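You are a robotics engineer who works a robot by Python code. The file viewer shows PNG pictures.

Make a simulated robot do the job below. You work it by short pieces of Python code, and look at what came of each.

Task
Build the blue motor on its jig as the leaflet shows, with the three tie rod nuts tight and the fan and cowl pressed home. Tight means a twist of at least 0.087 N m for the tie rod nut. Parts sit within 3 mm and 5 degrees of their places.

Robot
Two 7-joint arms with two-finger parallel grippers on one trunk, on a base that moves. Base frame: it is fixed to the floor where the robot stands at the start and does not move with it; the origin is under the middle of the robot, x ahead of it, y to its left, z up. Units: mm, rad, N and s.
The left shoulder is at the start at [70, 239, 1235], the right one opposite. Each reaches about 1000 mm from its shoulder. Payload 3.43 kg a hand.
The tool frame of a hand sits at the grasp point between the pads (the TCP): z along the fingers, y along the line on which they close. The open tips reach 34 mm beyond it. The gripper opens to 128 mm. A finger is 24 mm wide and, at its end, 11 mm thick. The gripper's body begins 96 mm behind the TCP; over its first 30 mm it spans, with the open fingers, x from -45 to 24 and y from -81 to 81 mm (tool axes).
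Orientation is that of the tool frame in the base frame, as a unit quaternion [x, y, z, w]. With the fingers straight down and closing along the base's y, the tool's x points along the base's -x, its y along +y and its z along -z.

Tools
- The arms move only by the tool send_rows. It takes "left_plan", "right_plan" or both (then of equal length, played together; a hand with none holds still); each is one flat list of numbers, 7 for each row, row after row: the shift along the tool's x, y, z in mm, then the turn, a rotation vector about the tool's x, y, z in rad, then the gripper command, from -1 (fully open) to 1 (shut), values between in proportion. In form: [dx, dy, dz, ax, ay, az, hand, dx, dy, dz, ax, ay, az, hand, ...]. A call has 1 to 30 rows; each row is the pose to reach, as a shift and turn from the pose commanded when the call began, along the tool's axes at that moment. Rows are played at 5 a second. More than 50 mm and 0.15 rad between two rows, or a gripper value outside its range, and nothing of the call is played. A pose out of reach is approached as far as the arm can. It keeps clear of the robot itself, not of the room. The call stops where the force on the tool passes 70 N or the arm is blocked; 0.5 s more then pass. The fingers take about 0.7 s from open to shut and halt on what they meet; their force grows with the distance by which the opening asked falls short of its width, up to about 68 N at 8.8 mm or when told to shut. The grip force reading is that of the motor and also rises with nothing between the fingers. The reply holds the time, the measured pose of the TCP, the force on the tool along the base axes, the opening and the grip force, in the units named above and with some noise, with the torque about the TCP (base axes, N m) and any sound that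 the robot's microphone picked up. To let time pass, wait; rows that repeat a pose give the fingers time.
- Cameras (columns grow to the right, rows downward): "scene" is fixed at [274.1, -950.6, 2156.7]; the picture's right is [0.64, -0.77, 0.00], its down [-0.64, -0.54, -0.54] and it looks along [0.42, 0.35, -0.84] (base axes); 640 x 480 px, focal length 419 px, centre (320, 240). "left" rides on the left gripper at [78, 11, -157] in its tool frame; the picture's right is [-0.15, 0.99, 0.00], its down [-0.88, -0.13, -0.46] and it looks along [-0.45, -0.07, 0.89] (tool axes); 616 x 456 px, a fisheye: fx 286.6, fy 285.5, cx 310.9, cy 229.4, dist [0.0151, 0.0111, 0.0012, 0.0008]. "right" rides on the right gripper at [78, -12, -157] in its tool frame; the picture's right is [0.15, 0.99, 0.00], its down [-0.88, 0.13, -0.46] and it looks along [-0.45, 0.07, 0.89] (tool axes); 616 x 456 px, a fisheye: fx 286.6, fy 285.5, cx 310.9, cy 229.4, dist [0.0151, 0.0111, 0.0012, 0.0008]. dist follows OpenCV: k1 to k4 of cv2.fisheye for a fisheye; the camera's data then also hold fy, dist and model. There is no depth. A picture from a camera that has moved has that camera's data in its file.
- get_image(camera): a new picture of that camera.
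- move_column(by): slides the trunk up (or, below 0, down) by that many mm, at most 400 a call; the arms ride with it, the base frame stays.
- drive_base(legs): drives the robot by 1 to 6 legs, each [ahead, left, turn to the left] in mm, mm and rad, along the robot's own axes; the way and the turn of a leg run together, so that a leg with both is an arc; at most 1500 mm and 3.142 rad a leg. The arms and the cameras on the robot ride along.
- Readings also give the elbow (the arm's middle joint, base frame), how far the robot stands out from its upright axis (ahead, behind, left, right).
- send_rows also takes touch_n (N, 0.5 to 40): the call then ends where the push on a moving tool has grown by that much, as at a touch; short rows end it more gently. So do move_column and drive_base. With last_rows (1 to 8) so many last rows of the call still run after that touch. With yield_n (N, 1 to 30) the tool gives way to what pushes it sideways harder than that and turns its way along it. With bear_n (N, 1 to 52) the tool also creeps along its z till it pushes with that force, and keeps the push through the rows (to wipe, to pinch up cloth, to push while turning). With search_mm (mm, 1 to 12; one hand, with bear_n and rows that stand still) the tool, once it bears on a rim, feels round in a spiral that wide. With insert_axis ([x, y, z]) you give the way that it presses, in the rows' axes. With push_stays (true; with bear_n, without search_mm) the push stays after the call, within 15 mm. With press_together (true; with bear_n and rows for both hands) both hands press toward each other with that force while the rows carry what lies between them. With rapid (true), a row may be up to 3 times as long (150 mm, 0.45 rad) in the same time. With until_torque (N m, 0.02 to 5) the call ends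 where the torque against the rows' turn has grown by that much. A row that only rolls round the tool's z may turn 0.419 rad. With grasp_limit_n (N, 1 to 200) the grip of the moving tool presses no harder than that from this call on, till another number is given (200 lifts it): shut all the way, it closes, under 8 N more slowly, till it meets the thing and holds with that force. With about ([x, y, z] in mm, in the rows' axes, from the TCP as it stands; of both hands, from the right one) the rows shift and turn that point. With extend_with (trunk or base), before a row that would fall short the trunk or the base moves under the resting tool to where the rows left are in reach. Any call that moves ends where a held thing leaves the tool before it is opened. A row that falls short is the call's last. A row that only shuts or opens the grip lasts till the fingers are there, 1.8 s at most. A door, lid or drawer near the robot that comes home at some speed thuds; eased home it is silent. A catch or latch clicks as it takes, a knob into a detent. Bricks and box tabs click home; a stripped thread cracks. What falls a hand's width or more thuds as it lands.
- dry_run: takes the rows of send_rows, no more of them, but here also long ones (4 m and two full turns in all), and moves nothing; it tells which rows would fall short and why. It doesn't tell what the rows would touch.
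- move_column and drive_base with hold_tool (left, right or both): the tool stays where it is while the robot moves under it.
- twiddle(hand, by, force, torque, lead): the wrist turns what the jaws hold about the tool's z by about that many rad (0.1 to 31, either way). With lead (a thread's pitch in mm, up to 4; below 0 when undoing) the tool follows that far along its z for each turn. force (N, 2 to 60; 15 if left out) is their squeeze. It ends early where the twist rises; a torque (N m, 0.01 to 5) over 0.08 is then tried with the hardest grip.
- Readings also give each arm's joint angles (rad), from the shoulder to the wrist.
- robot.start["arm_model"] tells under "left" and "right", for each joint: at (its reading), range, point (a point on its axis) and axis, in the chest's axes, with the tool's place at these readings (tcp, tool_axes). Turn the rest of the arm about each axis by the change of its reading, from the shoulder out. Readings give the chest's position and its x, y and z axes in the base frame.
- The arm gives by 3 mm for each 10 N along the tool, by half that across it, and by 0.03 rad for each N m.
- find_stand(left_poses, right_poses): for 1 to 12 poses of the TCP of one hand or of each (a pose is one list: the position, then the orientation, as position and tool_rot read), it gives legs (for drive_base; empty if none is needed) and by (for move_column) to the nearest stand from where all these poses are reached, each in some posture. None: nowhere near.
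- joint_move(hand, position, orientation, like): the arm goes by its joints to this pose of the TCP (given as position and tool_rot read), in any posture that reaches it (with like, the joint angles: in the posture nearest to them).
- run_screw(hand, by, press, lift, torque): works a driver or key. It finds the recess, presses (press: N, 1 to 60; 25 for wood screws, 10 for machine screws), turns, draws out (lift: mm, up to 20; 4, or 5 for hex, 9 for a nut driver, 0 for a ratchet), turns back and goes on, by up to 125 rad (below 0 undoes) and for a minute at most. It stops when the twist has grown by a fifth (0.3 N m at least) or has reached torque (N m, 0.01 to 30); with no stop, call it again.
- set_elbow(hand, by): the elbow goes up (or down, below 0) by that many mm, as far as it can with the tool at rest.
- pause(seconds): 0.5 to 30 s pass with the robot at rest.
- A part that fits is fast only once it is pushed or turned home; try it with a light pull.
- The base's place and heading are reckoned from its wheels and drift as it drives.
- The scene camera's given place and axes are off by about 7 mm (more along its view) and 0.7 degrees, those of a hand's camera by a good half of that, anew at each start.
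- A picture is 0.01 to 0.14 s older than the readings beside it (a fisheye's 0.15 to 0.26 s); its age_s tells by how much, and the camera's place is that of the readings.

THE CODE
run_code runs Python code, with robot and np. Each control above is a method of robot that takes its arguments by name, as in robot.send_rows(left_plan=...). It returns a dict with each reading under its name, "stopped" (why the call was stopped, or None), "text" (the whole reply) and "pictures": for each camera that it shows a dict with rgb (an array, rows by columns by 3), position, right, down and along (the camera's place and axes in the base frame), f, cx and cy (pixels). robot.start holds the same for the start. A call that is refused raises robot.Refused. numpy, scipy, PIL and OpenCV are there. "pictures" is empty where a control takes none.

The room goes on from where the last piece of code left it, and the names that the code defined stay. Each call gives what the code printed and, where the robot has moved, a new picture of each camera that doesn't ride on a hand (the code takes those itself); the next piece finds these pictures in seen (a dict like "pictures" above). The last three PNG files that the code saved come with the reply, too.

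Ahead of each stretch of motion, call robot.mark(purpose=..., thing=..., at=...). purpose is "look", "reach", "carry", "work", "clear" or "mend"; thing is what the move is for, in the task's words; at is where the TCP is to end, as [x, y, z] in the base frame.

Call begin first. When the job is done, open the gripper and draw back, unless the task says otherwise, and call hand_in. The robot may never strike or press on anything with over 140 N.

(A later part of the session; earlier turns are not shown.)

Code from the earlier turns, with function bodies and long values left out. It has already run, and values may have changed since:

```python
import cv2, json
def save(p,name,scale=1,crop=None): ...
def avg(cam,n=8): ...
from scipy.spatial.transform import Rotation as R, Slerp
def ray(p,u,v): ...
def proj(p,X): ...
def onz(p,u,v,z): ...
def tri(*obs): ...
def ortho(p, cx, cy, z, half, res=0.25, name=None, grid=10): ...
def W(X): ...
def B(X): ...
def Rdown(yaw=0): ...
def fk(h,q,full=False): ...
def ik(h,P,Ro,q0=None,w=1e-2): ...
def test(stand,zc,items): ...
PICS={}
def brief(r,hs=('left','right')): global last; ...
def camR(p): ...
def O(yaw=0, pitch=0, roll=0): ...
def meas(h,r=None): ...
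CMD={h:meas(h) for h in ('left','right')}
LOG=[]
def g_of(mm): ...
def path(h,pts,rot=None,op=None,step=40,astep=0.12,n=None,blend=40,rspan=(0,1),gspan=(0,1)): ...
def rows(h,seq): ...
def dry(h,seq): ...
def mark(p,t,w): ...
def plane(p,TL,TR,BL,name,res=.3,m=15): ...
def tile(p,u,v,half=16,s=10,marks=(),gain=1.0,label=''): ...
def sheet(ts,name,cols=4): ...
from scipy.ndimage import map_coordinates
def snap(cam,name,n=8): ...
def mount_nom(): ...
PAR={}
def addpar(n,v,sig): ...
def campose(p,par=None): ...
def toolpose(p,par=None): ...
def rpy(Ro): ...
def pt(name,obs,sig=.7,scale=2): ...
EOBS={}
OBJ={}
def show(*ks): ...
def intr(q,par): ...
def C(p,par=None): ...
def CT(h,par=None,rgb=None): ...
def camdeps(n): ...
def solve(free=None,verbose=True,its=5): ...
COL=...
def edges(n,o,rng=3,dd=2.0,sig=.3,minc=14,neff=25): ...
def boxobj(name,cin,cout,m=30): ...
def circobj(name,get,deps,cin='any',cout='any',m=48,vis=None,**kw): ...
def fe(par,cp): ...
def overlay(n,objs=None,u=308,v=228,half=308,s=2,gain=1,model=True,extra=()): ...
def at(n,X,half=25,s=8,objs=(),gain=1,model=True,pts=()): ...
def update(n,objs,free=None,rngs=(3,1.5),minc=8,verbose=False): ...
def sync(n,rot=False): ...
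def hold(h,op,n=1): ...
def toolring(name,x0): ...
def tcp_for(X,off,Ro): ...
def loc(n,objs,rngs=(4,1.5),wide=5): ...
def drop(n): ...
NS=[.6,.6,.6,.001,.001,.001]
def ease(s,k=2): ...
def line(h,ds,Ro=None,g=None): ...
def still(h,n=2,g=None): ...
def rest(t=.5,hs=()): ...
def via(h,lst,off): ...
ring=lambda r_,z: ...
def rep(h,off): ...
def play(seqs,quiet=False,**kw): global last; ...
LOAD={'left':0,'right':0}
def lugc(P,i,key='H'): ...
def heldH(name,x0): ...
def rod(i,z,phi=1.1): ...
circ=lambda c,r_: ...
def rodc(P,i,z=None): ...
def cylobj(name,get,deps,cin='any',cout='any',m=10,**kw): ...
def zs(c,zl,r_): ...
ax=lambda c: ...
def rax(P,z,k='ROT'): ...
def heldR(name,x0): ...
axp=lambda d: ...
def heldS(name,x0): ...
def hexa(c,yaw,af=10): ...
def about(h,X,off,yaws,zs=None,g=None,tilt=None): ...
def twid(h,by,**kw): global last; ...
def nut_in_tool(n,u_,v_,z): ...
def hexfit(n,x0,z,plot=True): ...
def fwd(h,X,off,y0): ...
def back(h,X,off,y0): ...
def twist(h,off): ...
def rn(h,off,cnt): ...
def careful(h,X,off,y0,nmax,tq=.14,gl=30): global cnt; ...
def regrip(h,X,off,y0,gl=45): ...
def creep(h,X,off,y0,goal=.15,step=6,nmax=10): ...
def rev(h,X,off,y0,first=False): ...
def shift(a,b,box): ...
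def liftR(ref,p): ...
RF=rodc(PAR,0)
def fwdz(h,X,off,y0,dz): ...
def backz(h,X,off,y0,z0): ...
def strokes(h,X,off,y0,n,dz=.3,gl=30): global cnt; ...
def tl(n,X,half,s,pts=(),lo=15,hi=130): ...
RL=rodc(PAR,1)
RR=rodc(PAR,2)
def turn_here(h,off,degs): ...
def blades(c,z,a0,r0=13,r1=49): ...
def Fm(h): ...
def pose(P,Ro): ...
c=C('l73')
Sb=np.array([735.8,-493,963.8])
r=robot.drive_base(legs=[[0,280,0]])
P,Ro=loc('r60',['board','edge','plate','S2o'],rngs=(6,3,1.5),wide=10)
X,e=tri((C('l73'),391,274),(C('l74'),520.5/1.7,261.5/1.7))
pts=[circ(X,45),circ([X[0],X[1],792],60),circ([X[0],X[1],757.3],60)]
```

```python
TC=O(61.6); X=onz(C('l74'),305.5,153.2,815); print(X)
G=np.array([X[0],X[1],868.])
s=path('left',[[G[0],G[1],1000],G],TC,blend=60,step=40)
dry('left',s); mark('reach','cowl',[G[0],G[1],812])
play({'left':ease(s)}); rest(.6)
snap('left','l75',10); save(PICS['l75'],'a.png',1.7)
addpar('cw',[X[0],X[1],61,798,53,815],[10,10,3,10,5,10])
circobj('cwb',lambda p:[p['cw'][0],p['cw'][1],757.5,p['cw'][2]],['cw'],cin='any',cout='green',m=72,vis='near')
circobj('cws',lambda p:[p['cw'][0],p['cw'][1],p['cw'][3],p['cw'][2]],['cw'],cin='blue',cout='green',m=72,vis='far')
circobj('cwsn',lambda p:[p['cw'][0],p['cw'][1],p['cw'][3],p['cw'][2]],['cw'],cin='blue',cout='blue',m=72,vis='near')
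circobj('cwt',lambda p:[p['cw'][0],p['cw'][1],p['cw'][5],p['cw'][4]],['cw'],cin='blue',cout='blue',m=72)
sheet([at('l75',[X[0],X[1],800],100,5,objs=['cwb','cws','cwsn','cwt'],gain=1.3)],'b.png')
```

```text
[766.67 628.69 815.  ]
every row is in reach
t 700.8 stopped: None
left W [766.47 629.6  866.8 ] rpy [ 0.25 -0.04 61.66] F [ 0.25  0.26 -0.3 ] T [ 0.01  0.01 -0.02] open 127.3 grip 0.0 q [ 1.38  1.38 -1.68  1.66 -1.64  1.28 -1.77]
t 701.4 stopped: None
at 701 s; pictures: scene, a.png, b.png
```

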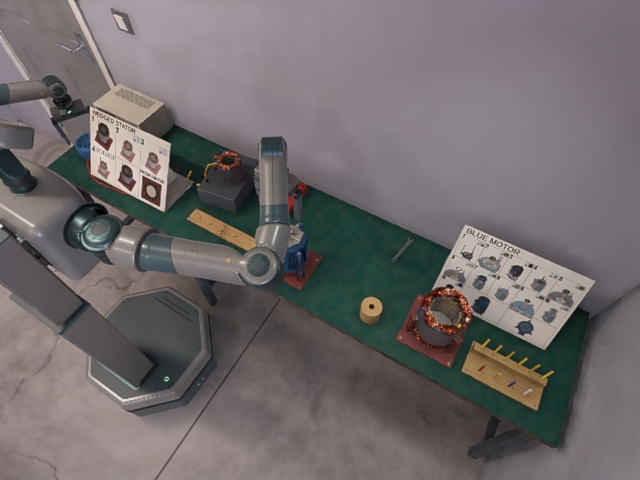

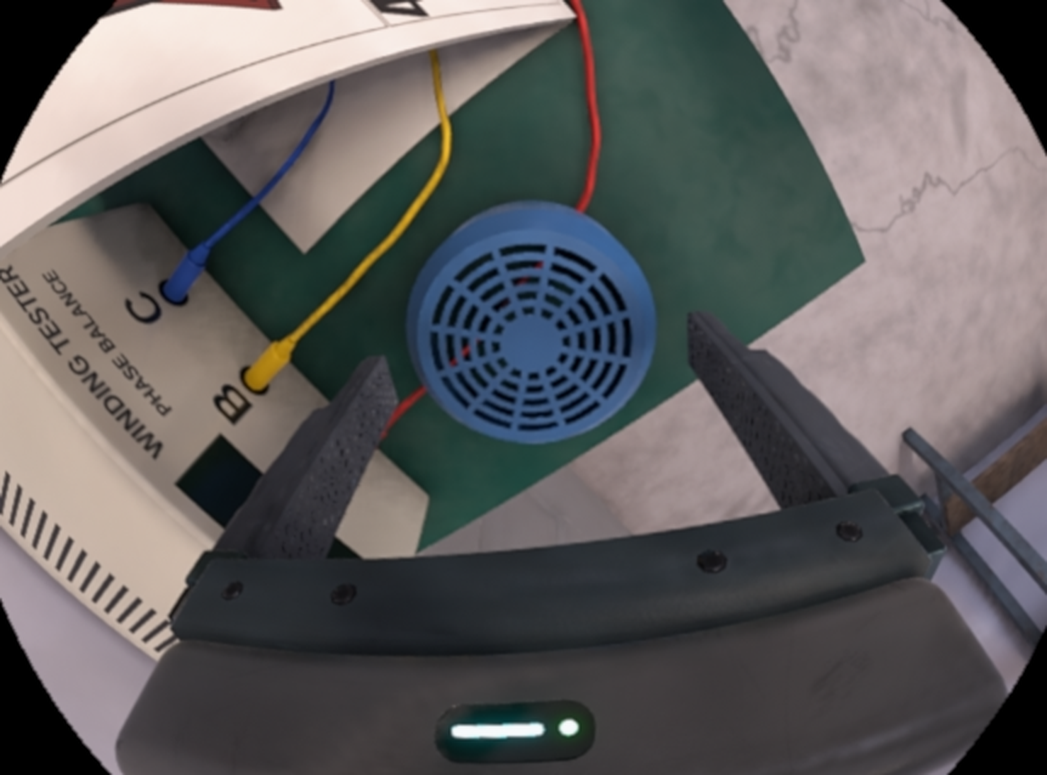

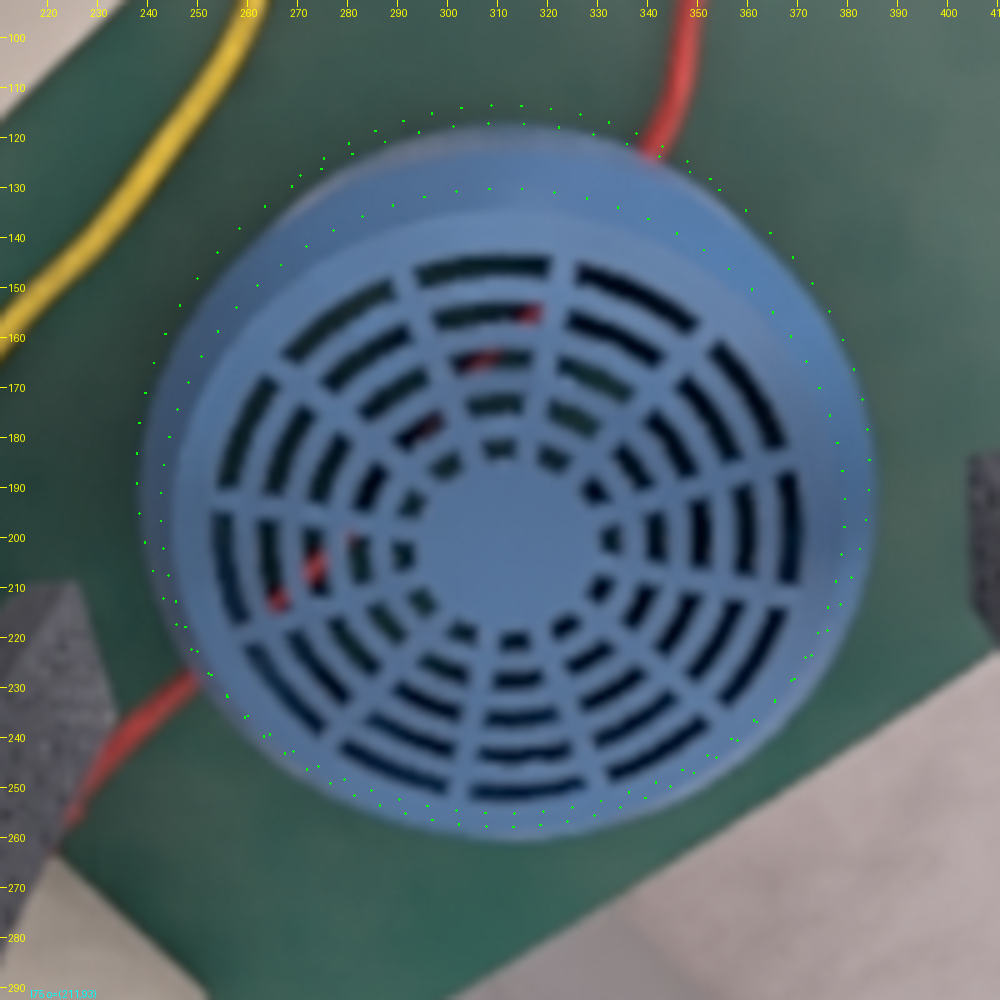

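```python
X=onz(C('l75'),312,201.5,815); print(X)
addpar('cw',[X[0],X[1],60.5,798,53,815],[10,10,3,10,5,10]); addpar('cg',[46],[5])
circobj('cwg',lambda p:[p['cw'][0],p['cw'][1],p['cw'][5],p['cg'][0]],['cw','cg'],cin='dark',cout='blue',m=96,dd=1.5)
OBJ['cwt']['cout']='any'
OBJ['cws']['f'].__closure__
addpar('n_l73',[0]*6,np.array(NS)*[8,8,8,1,1,1]); addpar('n_l74',[0]*6,np.array(NS)*[6,6,2,1,1,1]); addpar('n_l75',[0]*6,np.array(NS)*[.3,.3,1,1,1,1]); print(NS)
obs=['cwb','cws','cwt','cwg']
for it in range(3):
    update('l75',obs,free=['cw','cg'],rngs=(3,1.5) if it==0 else (1.2,),minc=5)
    update('l74',obs+['edge'],free=['cw','cg','n_l75'] if it else [],rngs=(3,1.5) if it==0 else (1.2,),minc=5)
    update('l73',['cwb','cws','cwsn','cwt','edge'],free=['cw','cg','n_l75','n_l74'] if it else [],rngs=(3,1.5) if it<2 else (1.2,),minc=5)
    print(PAR['cw'],PAR['cg'],PAR['n_l73'][:3],PAR['n_l74'][:3],PAR['n_l75'][:3])
P,Ro=toolpose('l75'); print(P,rpy(Ro),'cowl in tool',Ro.inv().apply(PAR['cw'][[0,1,3]]-P))
o=['cwb','cws','cwsn','cwt','cwg']
sheet([at('l75',[X[0],X[1],800],80,5,objs=o,gain=1.3),at('l73',[X[0],X[1],800],40,10,objs=o,gain=1.3)],'b.png')
```

```text
[767.07 630.45 815.  ]
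[0.6, 0.6, 0.6, 0.001, 0.001, 0.001]
l75 {'cwb': 15, 'cws': 54, 'cwt': 68, 'cwg': 83}
l74 {'cwb': 18, 'cws': 49, 'cwt': 69, 'cwg': 72, 'edge': 27}
l73 {'cwb': 6, 'cws': 13, 'cwsn': 7, 'cwt': 25, 'edge': 53}
[767.96 631.53  60.42 802.84  52.67 813.07] [46.09] [6.33 0.08 9.15] [ 0.52 -0.16  3.22] [ 0. -0. -0.]
l75 {'cwb': 15, 'cws': 54, 'cwt': 61, 'cwg': 83}
l74 {'cwb': 18, 'cws': 48, 'cwt': 69, 'cwg': 72, 'edge': 27}
l73 {'cwb': 5, 'cws': 13, 'cwsn': 7, 'cwt': 21, 'edge': 53}
[768.75 630.51  58.96 806.21  51.5  815.76] [45.1] [6.22 2.15 8.63] [-0.53 -0.23  5.61] [-0.49  0.23  2.07]
l75 {'cwb': 16, 'cws': 53, 'cwt': 58, 'cwg': 83}
l74 {'cwb': 18, 'cws': 49, 'cwt': 68, 'cwg': 72, 'edge': 26}
l73 {'cwb': 4, 'cws': 13, 'cwsn': 7, 'cwt': 19, 'edge': 56}
[768.8  630.53  58.96 806.18  51.49 815.69] [45.1] [6.19 2.15 8.51] [-0.5  -0.18  5.65] [-0.49  0.23  2.12]
[766.55 631.95 865.45] [ 0.07 -0.11 61.74] cowl in tool [ 0.3  -2.71 59.27]
at 701 s; pictures: b.png
```

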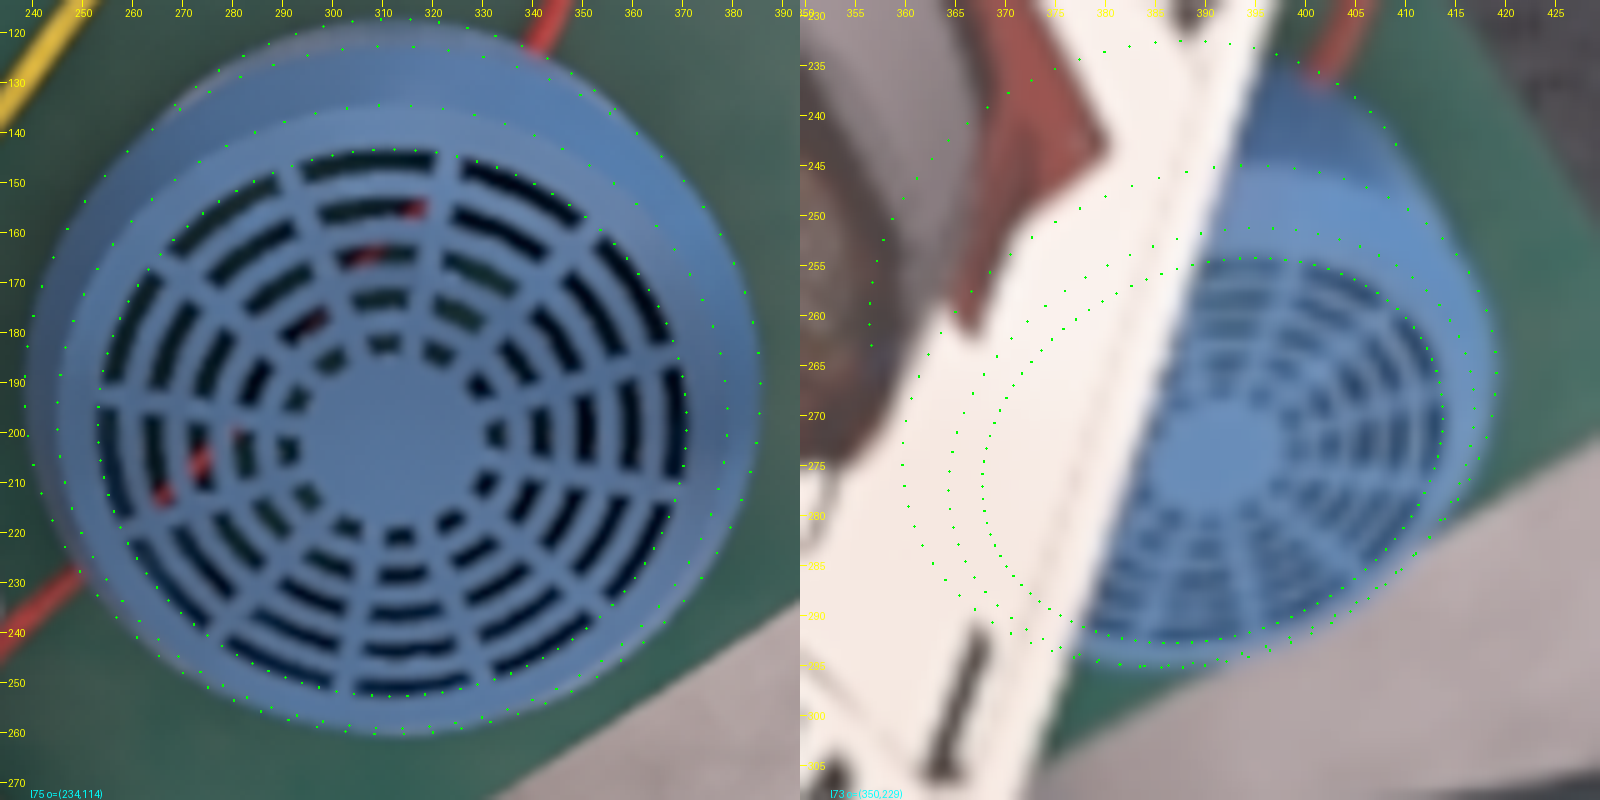

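```python
P0=CMD['left'][0]; d=TC.apply([-.5,-2.45,0]); print(d)
s=line('left',[d*f+[0,0,-z] for f,z in((.6,4),(1,9),(1,14),(1,19),(1,24),(1,29),(1,34),(1,39),(1,44),(1,49),(1,53),(1,55))])
r=play({'left':s},touch_n=5); rep('left',[0,0,34])
snap('left','l76',10)
addpar('n_l76',[0]*6,np.array(NS)*[3,3,2,1,1,1])
update('l76',obs,free=[],rngs=(3,1.5),minc=5)
P,Ro=toolpose('l76'); print(P,rpy(Ro),'cowl in tool',Ro.inv().apply(PAR['cw'][[0,1,3]]-P))
sheet([at('l76',[X[0],X[1],800],125,4,objs=o,gain=1.3)],'b.png')
```

```text
[ 2.39 -0.73  0.  ]
t 704.2 stopped: None
left W [767.63 628.69 812.5 ] rpy [ 0.28 -0.2  61.66] F [ 0.72 -0.53 -0.3 ] T [-0.03 -0.   -0.02] open 127.3 grip 0.1 q [ 1.29  1.33 -1.71  1.6  -1.66  1.16 -1.77]
pt [767.54 628.88 778.5 ] cmd [769.07 627.96 779.  ] rpy [ 0.28 -0.2  61.66] F [ 0.72 -0.53 -0.3 ] T [-0.03 -0.   -0.02] open 127.3  []
l76 {'cwb': 15, 'cws': 41, 'cwt': 71, 'cwg': 84}
[768.86 631.46 812.98] [ 0.22  0.11 61.76] cowl in tool [ 0.84 -0.41  6.81]
at 704 s; pictures: scene, b.png
```

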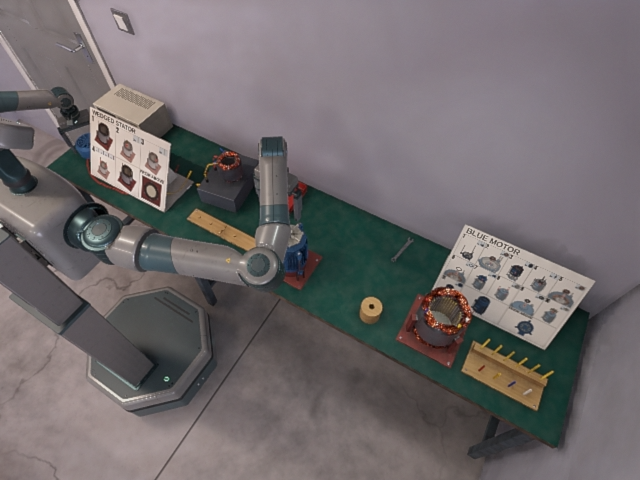

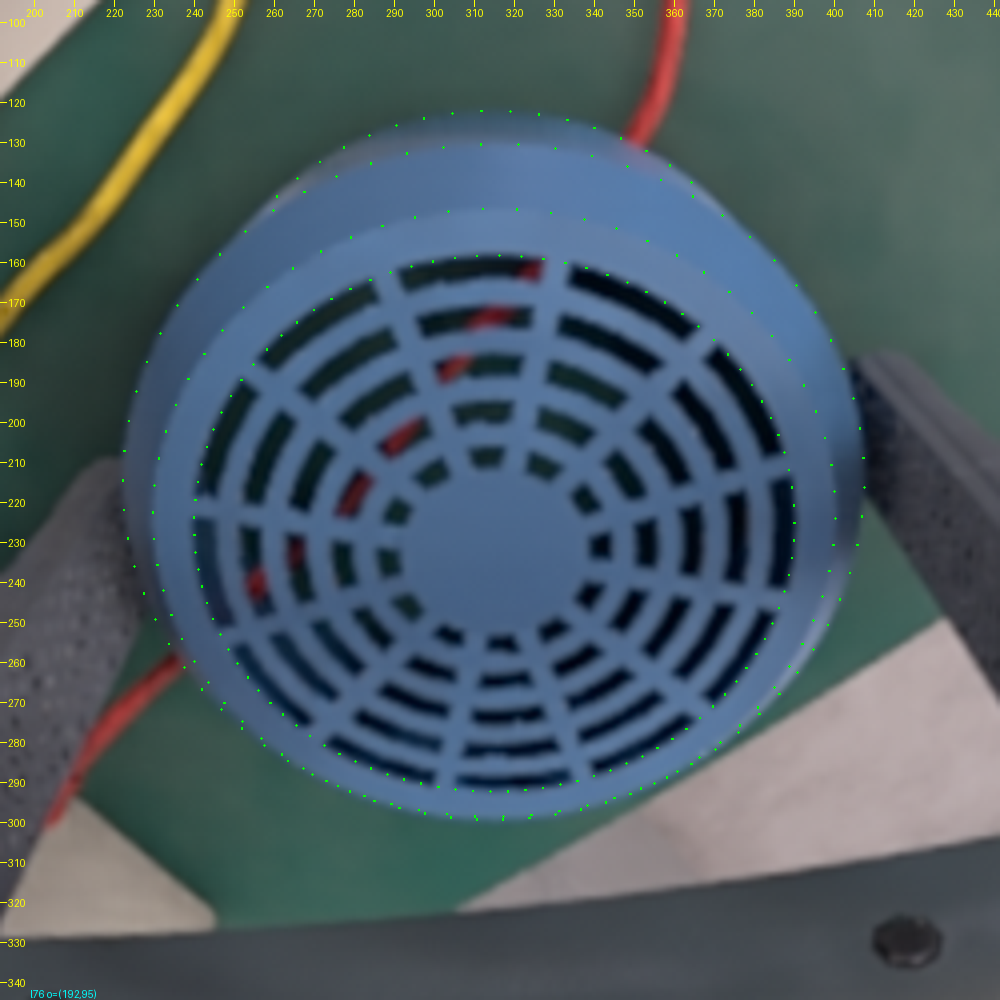

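```python
r=play({'left':still('left',2,1.0)},grasp_limit_n=45); rep('left',[0,0,34])
snap('left','l77',10); addpar('n_l77',[0]*6,np.array(NS)*[3,3,2,1,1,1]); update('l77',obs,free=[],rngs=(3,1.5),minc=5)
P,Ro=toolpose('l77'); print(P,rpy(Ro),'cowl in tool',Ro.inv().apply(PAR['cw'][[0,1,3]]-P))
if 112<last['left_opening']<124:
    P0=CMD['left'][0]; G=np.array([715,600,1105.])
    mark('carry','cowl',[735.8,-493,1000])
    s=path('left',[P0+[0,0,215],G],TC,blend=70,step=40)
    play({'left':s}); 
    snap('left','l78',10); save(PICS['l78'],'a.png',1.5)
```

```text
t 705.2 stopped: None
left W [767.76 628.27 812.6 ] rpy [ 0.25 -0.04 61.66] F [ 1.07 -0.89  0.4 ] T [ 0.05 -0.07 -0.04] open 121.1 grip 39.0 q [ 1.29  1.33 -1.71  1.6  -1.66  1.16 -1.77]
pt [767.64 628.36 778.6 ] cmd [769.07 627.96 779.  ] rpy [ 0.25 -0.04 61.66] F [0.11 0.18 0.92] T [ 0.05 -0.07 -0.04] open 121.1  []
l77 {'cwb': 15, 'cws': 35, 'cwt': 71, 'cwg': 84}
[769.26 631.48 811.37] [ 0.24  0.12 61.73] cowl in tool [ 1.05 -0.06  5.19]
t 707.7 stopped: None
left W [ 714.88  599.91 1103.2 ] rpy [ 0.35 -0.11 61.66] F [ 0.41  0.64 -1.2 ] T [0.01 0.01 0.02] open 121.0 grip 38.7 q [ 1.71  1.48 -1.41  1.88 -1.46  1.85 -1.64]
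at 708 s; pictures: scene, a.png
```

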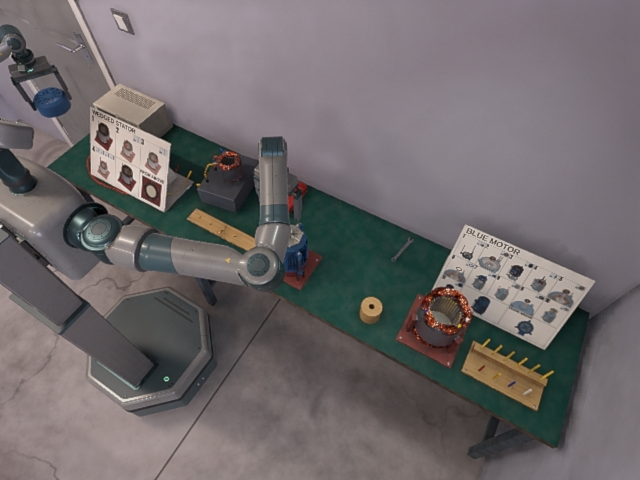

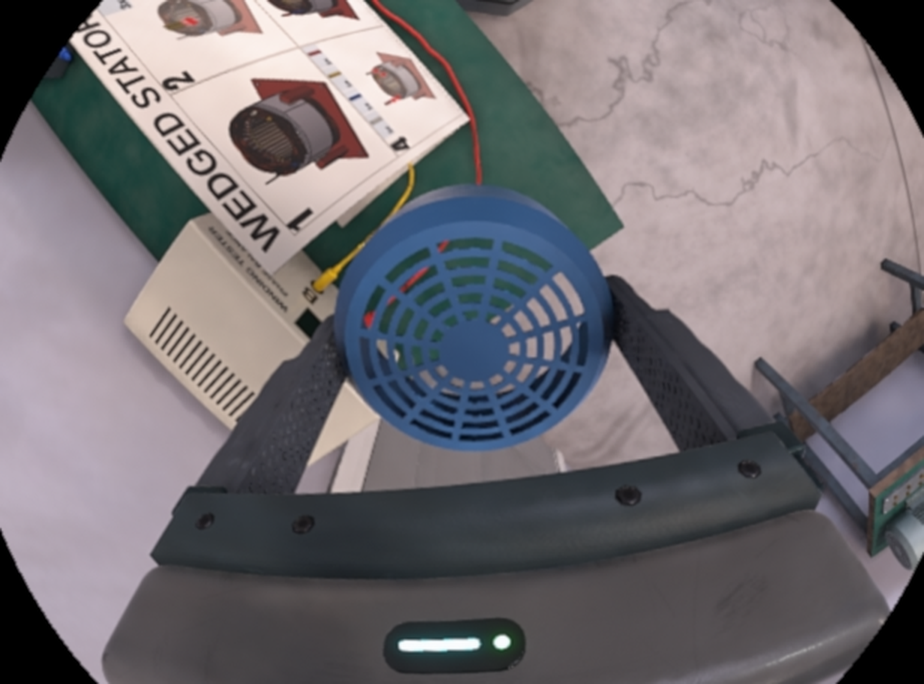

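```python
g=PICS['r2']['rgb'].mean(-1)
# lug centres in the 'from above' picture (from the rotated zoom)
def unrot(x,y): return np.array([184+(512-(x-512))/8-.5,38+(512-y)/8-.5])
LG=np.array([unrot(785,98),unrot(648,360),unrot(888,281)]); ctr=unrot(773,250); print(LG,ctr,LG.mean(0))
ang=np.radians([0,120,240]); src=np.vstack([71.5*np.stack([np.cos(ang),np.sin(ang)],1),[[0,0]]])
H,_=cv2.findHomography(src,np.vstack([LG,ctr]))
def samp(H,rs,a):
    Pq=np.stack([np.outer(rs,np.cos(a)),np.outer(rs,np.sin(a)),np.ones((len(rs),len(a)))],-1)@H.T; uv=Pq[...,:2]/Pq[...,2:]
    return map_coordinates(PICS['r2']['rgb'][...,0].astype(float),[uv[...,1],uv[...,0]],order=3)
a=np.radians(np.arange(360))
for rs in(np.linspace(22,32,6),np.linspace(32,44,6)):
    v=samp(H,rs,a).mean(0)
    print([(k,round(abs((v*np.exp(-1j*k*a)).mean()),2)) for k in range(6,18)])
    c=(v*np.exp(-12j*a)).mean(); print('dark spokes at',(-np.degrees(np.angle(-c))/12)%30)
# spokes of the held cowl, as angles seen from above relative to the hand's yaw
c=CT('left',rgb=PICS['l77']['rgb']); ctop=np.array([1.05,-.06,5.19-9.5]); vals=[]
for r_ in(29,36,43):
    Xw=np.stack([r_*np.cos(a),r_*np.sin(a),0*a],1); uv=proj(c,ctop+O(0).inv().apply(Xw)); vals.append(map_coordinates(PICS['l77']['rgb'][...,2],[uv[:,1],uv[:,0]],order=1))
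cc=(np.mean(vals,0)*np.exp(-12j*a)).mean(); print('held spokes at yaw +',(-np.degrees(np.angle(cc))/12)%30)
xs=np.linspace(-85,85,340); U,V=np.meshgrid(-xs,-xs,indexing='ij'); Pq=np.stack([U,V,0*U+1],-1)@H.T; uv=Pq[...,:2]/Pq[...,2:]
im=np.stack([map_coordinates(PICS['r2']['rgb'][...,k].astype(float),[uv[...,1],uv[...,0]],order=3) for k in range(3)],-1); save(np.clip(im*2,0,255),'a.png',2)
```

```text
[[213.38  89.25]
 [230.5   56.5 ]
 [200.5   66.38]] [214.88  70.25] [214.79  70.71]
[(6, np.float64(0.63)), (7, np.float64(1.0)), (8, np.float64(2.05)), (9, np.float64(0.62)), (10, np.float64(1.78)), (11, np.float64(2.44)), (12, np.float64(3.89)), (13, np.float64(1.06)), (14, np.float64(1.5)), (15, np.float64(0.86)), (16, np.float64(0.34)), (17, np.float64(0.34))]
dark spokes at 28.909598096291024
[(6, np.float64(1.07)), (7, np.float64(0.26)), (8, np.float64(1.12)), (9, np.float64(0.3)), (10, np.float64(0.4)), (11, np.float64(1.15)), (12, np.float64(3.59)), (13, np.float64(1.48)), (14, np.float64(1.8)), (15, np.float64(0.48)), (16, np.float64(0.4)), (17, np.float64(0.23))]
dark spokes at 29.4524738081286
held spokes at yaw + 10.86866015868732
at 708 s; pictures: a.png
```

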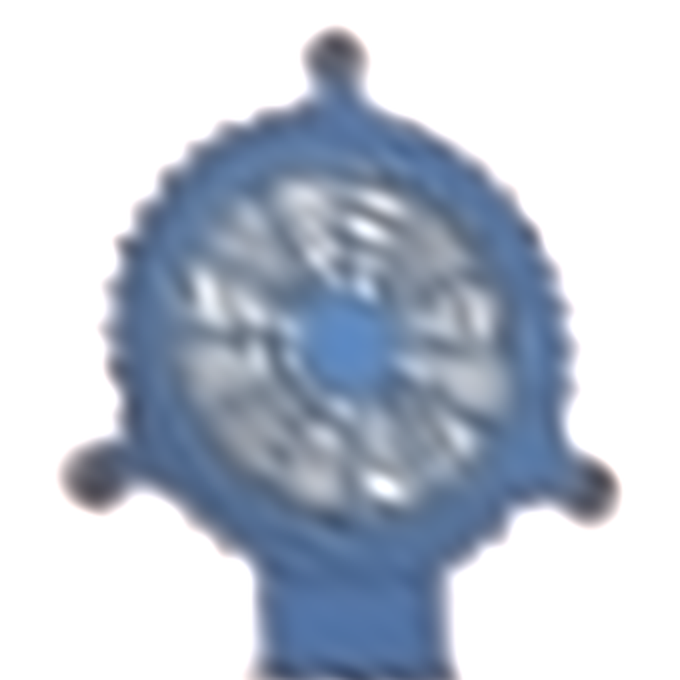

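```python
mark('carry','cowl',[735.8,-493,1000])
r=robot.drive_base(legs=[[0,-280,0]]); LOG.append(r); brief(r); print(r['robot x, y, heading'])
STAND=3
for h in('left','right'): CMD[h]=(meas(h)[0],O(rpy(meas(h)[1])[2]))
snap('right','r61',10); P,Ro=loc('r61',['board','edge','plate','S2o'],rngs=(6,3,1.5),wide=10); print('right pic - read',P-meas('right')[0], rpy(Ro)-rpy(meas('right')[1]))
save(PICS['r61'],'b.png',1.2)
```

```text
t 710.1 stopped: None
left W [ 708.42  331.   1103.5 ] rpy [ 0.19 -0.13 62.4 ] F [-0.59  0.71 -1.2 ] T [ 0.04 -0.05  0.03] open 121.0 grip 39.5 q [ 1.71  1.48 -1.41  1.88 -1.47  1.85 -1.64]
right W [ 758.64 -720.9  1100.7 ] rpy [-0.32  0.26  0.36] F [-0.25  0.35  0.7 ] T [ 0.    0.   -0.01] open 128.1 grip 0.0 q [ 1.67  1.33 -1.37  1.92  1.69 -1.84  0.61]
[300.2, -186.9, 0.179]
r61 {'board': 49, 'edge': 174, 'plate': 28, 'S2o': 7}
r61 by picture [ 756.51 -723.31 1102.68] [-0.35  0.47 -0.1 ] age 0.248
right pic - read [-2.13 -2.4   1.98] [-0.02  0.22 -0.45]
at 710 s; pictures: scene, b.png
```

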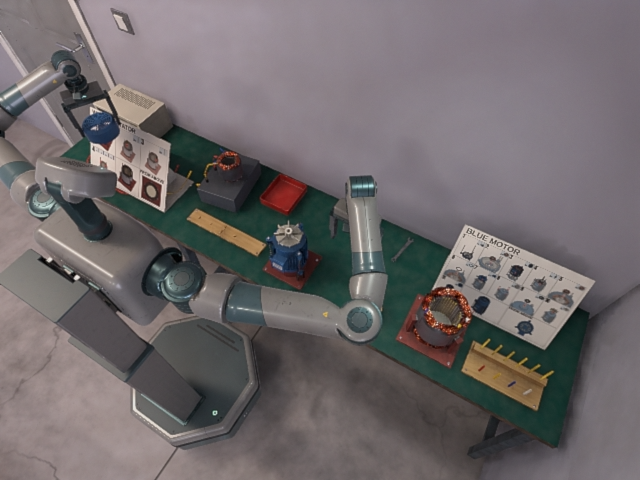

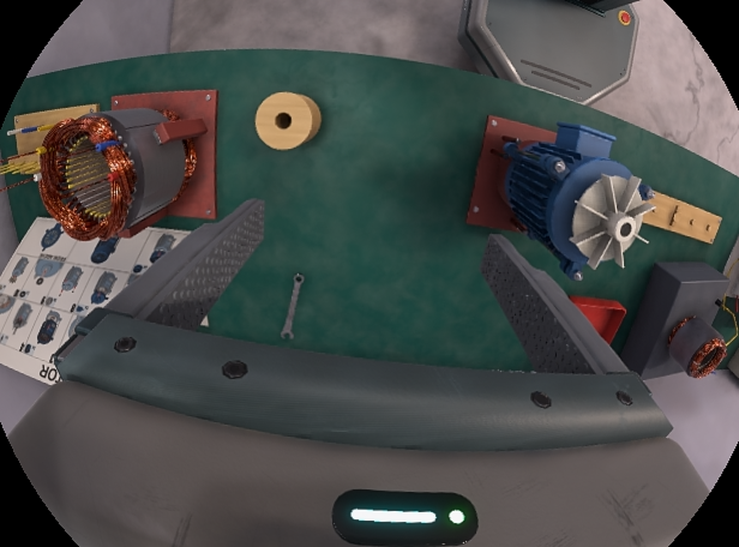

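```python
coff=np.array([-.8,-.35,55.]); TK=O(-9.4); AXc=np.array([735.6,-492.7])
G=tcp_for([AXc[0]+1,AXc[1]+2,1003.],coff,TK)
s=path('left',[[715,50,1103],[G[0],G[1],1085],G],TK,blend=[80,24],step=46,rspan=(.05,.9))
dry('left',s); mark('carry','cowl',tcp_for([AXc[0],AXc[1],944.5],coff,TK))
play({'left':ease(s)}); rest(.6,('left',))
snap('left','l79',10); snap('right','r62',10); save(PICS['l79'],'a.png',1.5); save(PICS['r62'],'b.png',1.5)
```

```text
every row is in reach
t 715.7 stopped: None
left W [ 734.51 -489.41 1054.  ] rpy [ 0.    0.34 -9.51] F [ 0.13  0.18 -0.9 ] T [-0.   -0.01  0.03] open 121.0 grip 38.8 q [ 1.67 -0.3  -1.5   1.37 -1.49  1.63 -1.64]
t 716.3 stopped: None
left W [ 734.54 -489.21 1054.1 ] rpy [ 0.    0.34 -9.51] F [-0.15  0.33 -2.3 ] T [-0.03 -0.    0.01] open 121.0 grip 39.1 q [ 1.67 -0.3  -1.5   1.37 -1.48  1.63 -1.64]
   mean F [-0.48 -0.22 -1.96]
at 716 s; pictures: scene, a.png, b.png
```

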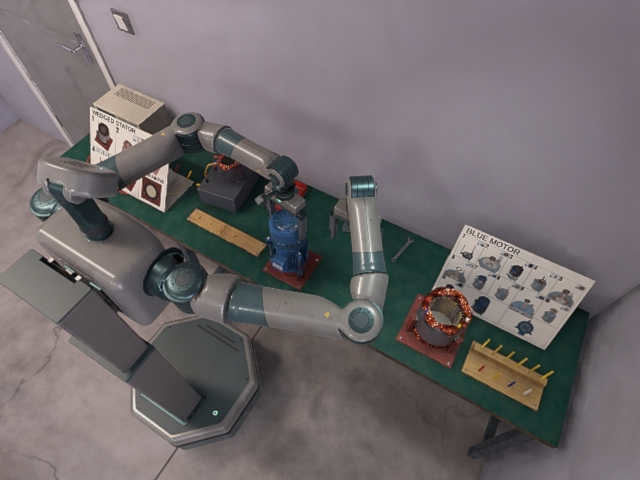

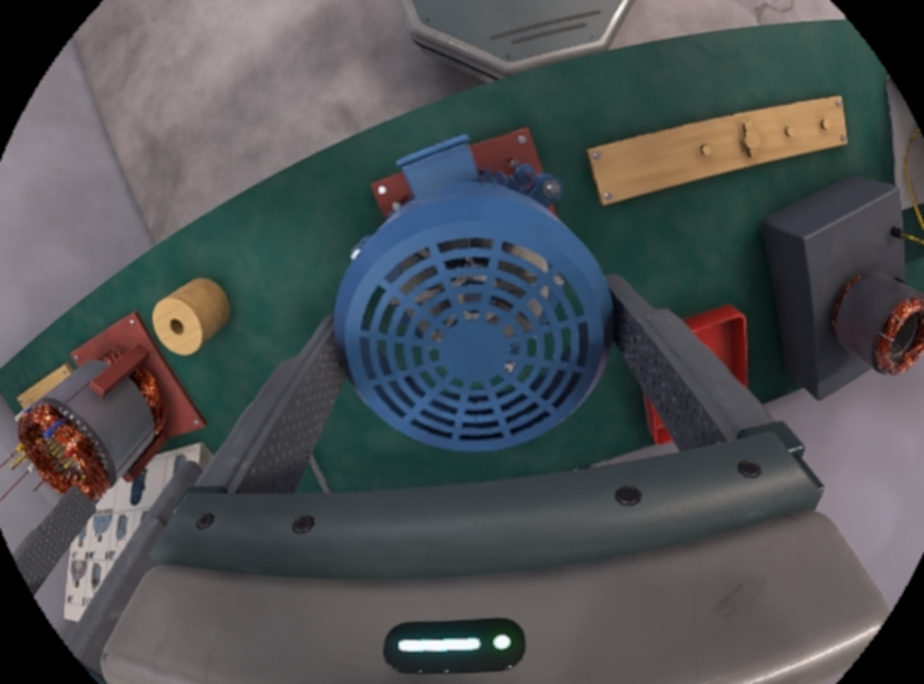

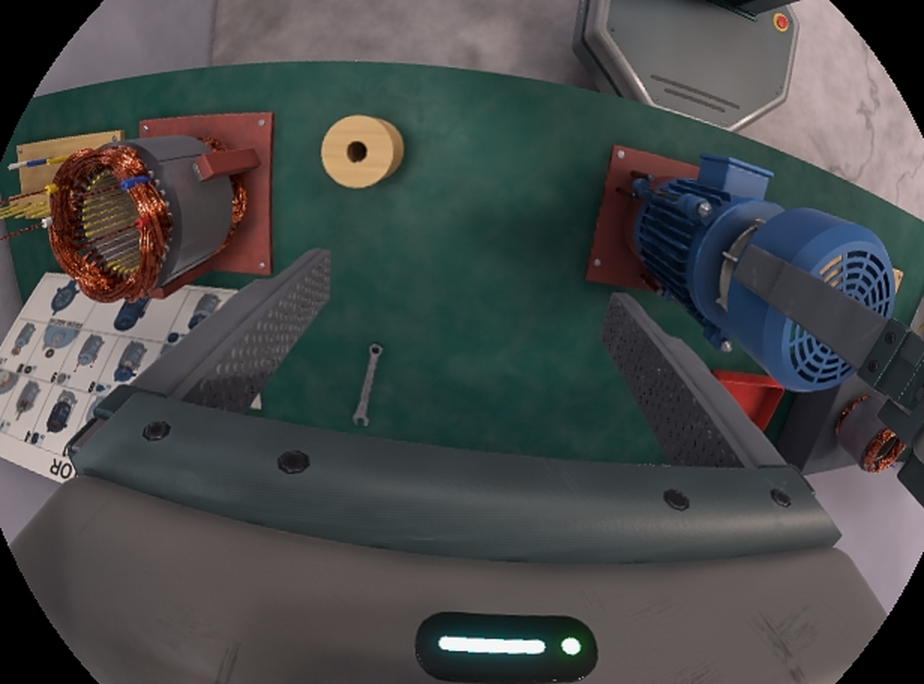

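```python
LOAD['left']=1.9
addpar('odo3',[0,0,-.005],[10,10,.02]); addpar('n_l79',[0]*6,np.array(NS)*[3,3,3,1,1,1]); addpar('n_r62',[0]*6,np.array(NS)*[3,3,3,1,1,1])
for k_ in [k_ for k_ in EOBS if k_[0]=='r61']: EOBS.pop(k_)
update('r62',['board','edge','plate'],free=['odo3'],rngs=(4,1.5)); update('l79',['board','edge','plate'],free=['odo3','n_r62'],rngs=(4,1.5))
P,Ro=toolpose('l79'); print(PAR['odo3'],P,rpy(Ro),PAR['n_l79'],PAR['n_r62']); cb=P+Ro.apply(coff); print(cb)
addpar('hcd',[61,46,53,55.5,46.3],[1,4,3,4,3])
def mkcowl(k,x0):
    addpar(k,[x0[0],x0[1],x0[2],0,0],[5,5,3,.01,.01])
    def ring(hi,ri):
        def f(p):
            q=p[k]; h=0 if hi is None else p['hcd'][hi]; c=q[:3]+R.from_rotvec([q[3],q[4],0]).apply([0,0,h]); return [c[0],c[1],c[2],p['hcd'][ri],q[3],q[4]]
        return f
    dp=[k,'hcd']
    circobj(k+'b',ring(None,0),dp,cin='blue',cout='any',m=72,vis='near')
    circobj(k+'s',ring(1,0),dp,cin='blue',cout='green',m=72,vis='far')
    circobj(k+'n',ring(1,0),dp,cin='blue',cout='blue',m=72,vis='near')
    circobj(k+'t',ring(3,2),dp,cin='blue',cout='any',m=72)
    circobj(k+'g',ring(3,4),dp,cin='any',cout='blue',m=96,dd=1.5)
    cylobj(k+'c',lambda p:(ring(None,0)(p)[:3],ring(1,0)(p)[:3],p['hcd'][0]),dp,cin='blue',cout='notblue',m=12)
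    return [k+x for x in 'bsntgc']
oc=mkcowl('K1',cb)
sheet([at('l79',cb+[0,0,40],110,4,objs=oc,gain=1.3),at('r62',cb+[0,0,20],73,6,objs=oc,gain=1.3)],'a.png')
```

```text
r62 {'board': 13, 'edge': 183, 'plate': 32}
l79 {'board': 54, 'edge': 185, 'plate': 16}
[ 2.32  1.53 -0.01] [ 733.78 -491.89 1055.28] [-0.09  0.36 -9.97] [-1.15 -1.04  0.21  0.   -0.    0.  ] [ 0.69  1.37  0.27 -0.    0.   -0.  ]
[ 734.15 -492.4  1000.28]
at 716 s; pictures: a.png
```

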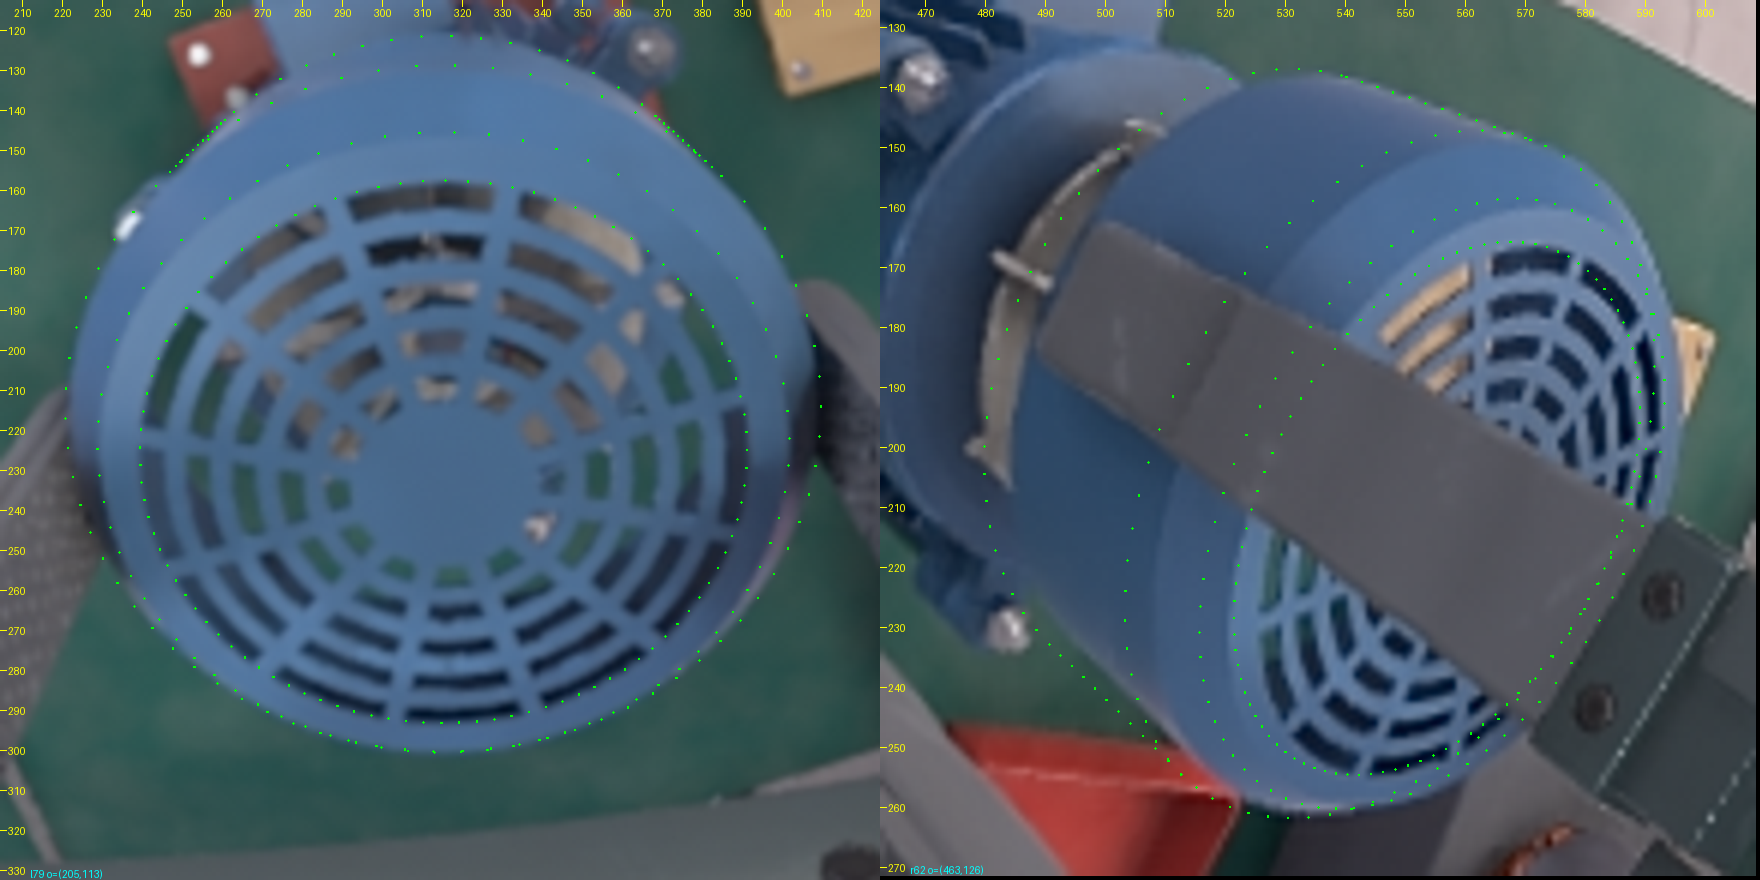

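```python
addpar('hcd',[59.2,48.7,51.6,58.2,45.2],[2,4,3,4,3]); oc=mkcowl('K1',P+Ro.apply([.9,-.1,54.2]))
for it,rg in enumerate([(3,),(2,),(1.2,),(1.0,)]):
    update('r62',oc,free=['K1','hcd'],rngs=rg,minc=5)
    update('l79',[x for x in oc if x[-1] in 'stg'],free=['K1','hcd']+(['n_l79','n_r62','odo3'] if it>1 else []),rngs=rg,minc=5)
    print(PAR['K1'][:3],np.degrees(PAR['K1'][3:]),PAR['hcd'])
P,Ro=toolpose('l79'); cb=PAR['K1'][:3]; print(P,rpy(Ro),'in tool',Ro.inv().apply(cb-P)); print(PAR['S2'],PAR['S3'])
sheet([at('l79',cb+[0,0,40],110,4,objs=oc+['plate'],gain=1.3,pts=[circ(RL,3),circ(RR,3)]),at('r62',cb+[0,0,0],73,6,objs=oc+['S2o'],gain=1.3,pts=[circ(RF,3),circ(RR,3)])],'a.png')
```

```text
r62 {'K1b': 29, 'K1s': 12, 'K1n': 18, 'K1t': 56, 'K1g': 74, 'K1c': 24}
l79 {'K1s': 32, 'K1t': 61, 'K1g': 82}
[ 732.4  -491.56 1003.57] [-0.3   0.38] [59.47 46.27 51.87 55.85 45.4 ]
r62 {'K1b': 28, 'K1s': 12, 'K1n': 18, 'K1t': 56, 'K1g': 70, 'K1c': 24}
l79 {'K1s': 38, 'K1t': 67, 'K1g': 87}
[ 732.44 -491.75 1004.02] [-0.19  0.35] [59.34 45.94 51.68 55.49 45.43]
r62 {'K1b': 27, 'K1s': 11, 'K1n': 18, 'K1t': 55, 'K1g': 65, 'K1c': 24}
l79 {'K1s': 38, 'K1t': 65, 'K1g': 84}
[ 732.42 -491.79 1004.2 ] [-0.21  0.36] [59.28 45.79 51.62 55.32 45.41]
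r62 {'K1b': 27, 'K1s': 11, 'K1n': 18, 'K1t': 55, 'K1g': 65, 'K1c': 24}
l79 {'K1s': 38, 'K1t': 63, 'K1g': 84}
[ 732.43 -491.78 1004.18] [-0.21  0.35] [59.28 45.8  51.6  55.33 45.41]
[ 733.61 -491.71 1055.68] [-0.12  0.32 -9.96] in tool [ 0.86 -0.17 51.5 ]
[ 736.07 -492.94    0.02  944.03] [949.91  57.22]
at 716 s; pictures: a.png
```

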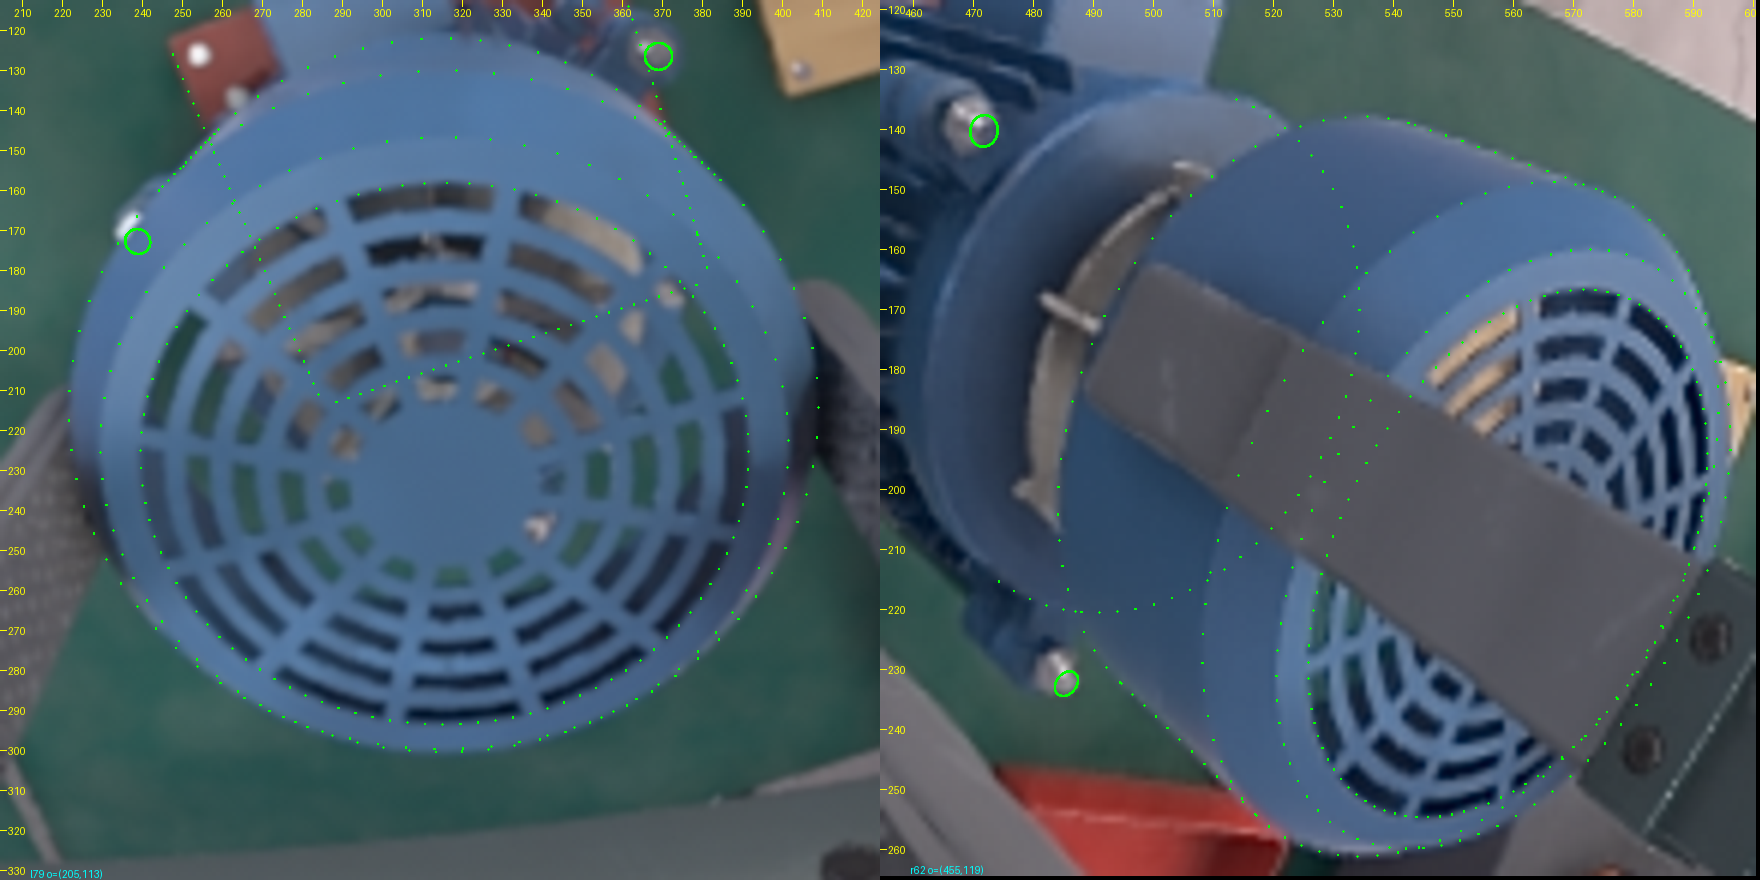

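```python
sync('l79',rot=True); coff=np.array([.86,-.17,51.5]); TK=O(-9.7); AXc=np.array([735.95,-492.9])
s=[(tcp_for([AXc[0],AXc[1],z],coff,TK),TK,1.0) for z in (1000,995,990,985,980,975,970,965,961,958,956.5)]
play({'left':s},touch_n=4); rep('left',coff); rest(.5)
def fitcowl(k,ln,rn_):
    snap('left',ln,10); snap('right',rn_,10)
    addpar('n_'+ln,[0]*6,np.array(NS)*[3,3,3,1,1,1]); addpar('n_'+rn_,[0]*6,np.array(NS)*[3,3,3,1,1,1])
    update(rn_,['board','edge','plate'],free=[],rngs=(4,1.5)); update(ln,['board','edge','plate'],free=[],rngs=(4,1.5))
    P,Ro=toolpose(ln); print('by left hand',P+Ro.apply(coff),rpy(Ro)); oc=mkcowl(k,P+Ro.apply(coff))
    for it,rg in enumerate([(2.5,),(1.5,),(1.0,)]):
        update(rn_,oc,free=[k],rngs=rg,minc=5)
        if it==0: print('right only',PAR[k][:3],np.degrees(PAR[k][3:]))
        update(ln,[x for x in oc if x[-1] in 'stg'],free=[k]+(['n_'+ln,'n_'+rn_] if it else []),rngs=rg,minc=5)
    cb=PAR[k][:3]; print('cowl bottom',cb,np.degrees(PAR[k][3:]))
    sheet([at(ln,cb+[0,0,30],110,4,objs=oc,gain=1.3,pts=[circ(RL,3),circ(RR,3)]),at(rn_,cb+[0,0,10],73,6,objs=oc,gain=1.3,pts=[circ(RF,3),circ(RR,3)])],'a.png'); return cb
cb=fitcowl('K2','l80','r63')
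```

```text
sync l79 [ 733.61 -491.71 1055.68] [-0.12  0.32 -9.96] shift [-2.26 -1.48 -2.32] vs read [-0.93 -2.49  1.58]
t 718.9 stopped: None
left W [ 738.34 -488.33 1007.1 ] rpy [ 0.34 -0.   -9.51] F [-0.1   0.02 -1.8 ] T [-0.01 -0.01  0.02] open 121.0 grip 39.2 q [ 1.61 -0.3  -1.56  1.37 -1.54  1.58 -1.65]
pt [ 737.52 -488.05  955.6 ] cmd [ 735.95 -492.9   956.5 ] rpy [ 0.34 -0.   -9.51] F [-0.1   0.02 -1.8 ] T [-0.01 -0.01  0.02] open 121.0  []
t 719.4 stopped: None
r63 {'board': 28, 'edge': 184, 'plate': 31}
l80 {'board': 52, 'edge': 166, 'plate': 30}
by left hand [ 737.2  -491.37  956.05] [ 0.24  0.05 -9.96]
r63 {'K2b': 26, 'K2s': 23, 'K2n': 23, 'K2t': 54, 'K2g': 72, 'K2c': 17}
right only [ 736.71 -492.22  957.11] [-0.3  -0.09]
l80 {'K2s': 34, 'K2t': 67, 'K2g': 88}
r63 {'K2b': 25, 'K2s': 22, 'K2n': 21, 'K2t': 54, 'K2g': 56, 'K2c': 18}
l80 {'K2s': 34, 'K2t': 68, 'K2g': 85}
r63 {'K2b': 24, 'K2s': 21, 'K2n': 21, 'K2t': 54, 'K2g': 56, 'K2c': 18}
l80 {'K2s': 33, 'K2t': 66, 'K2g': 81}
cowl bottom [ 737.07 -491.27  956.31] [ 0.09 -0.05]
at 719 s; pictures: scene, a.png
```

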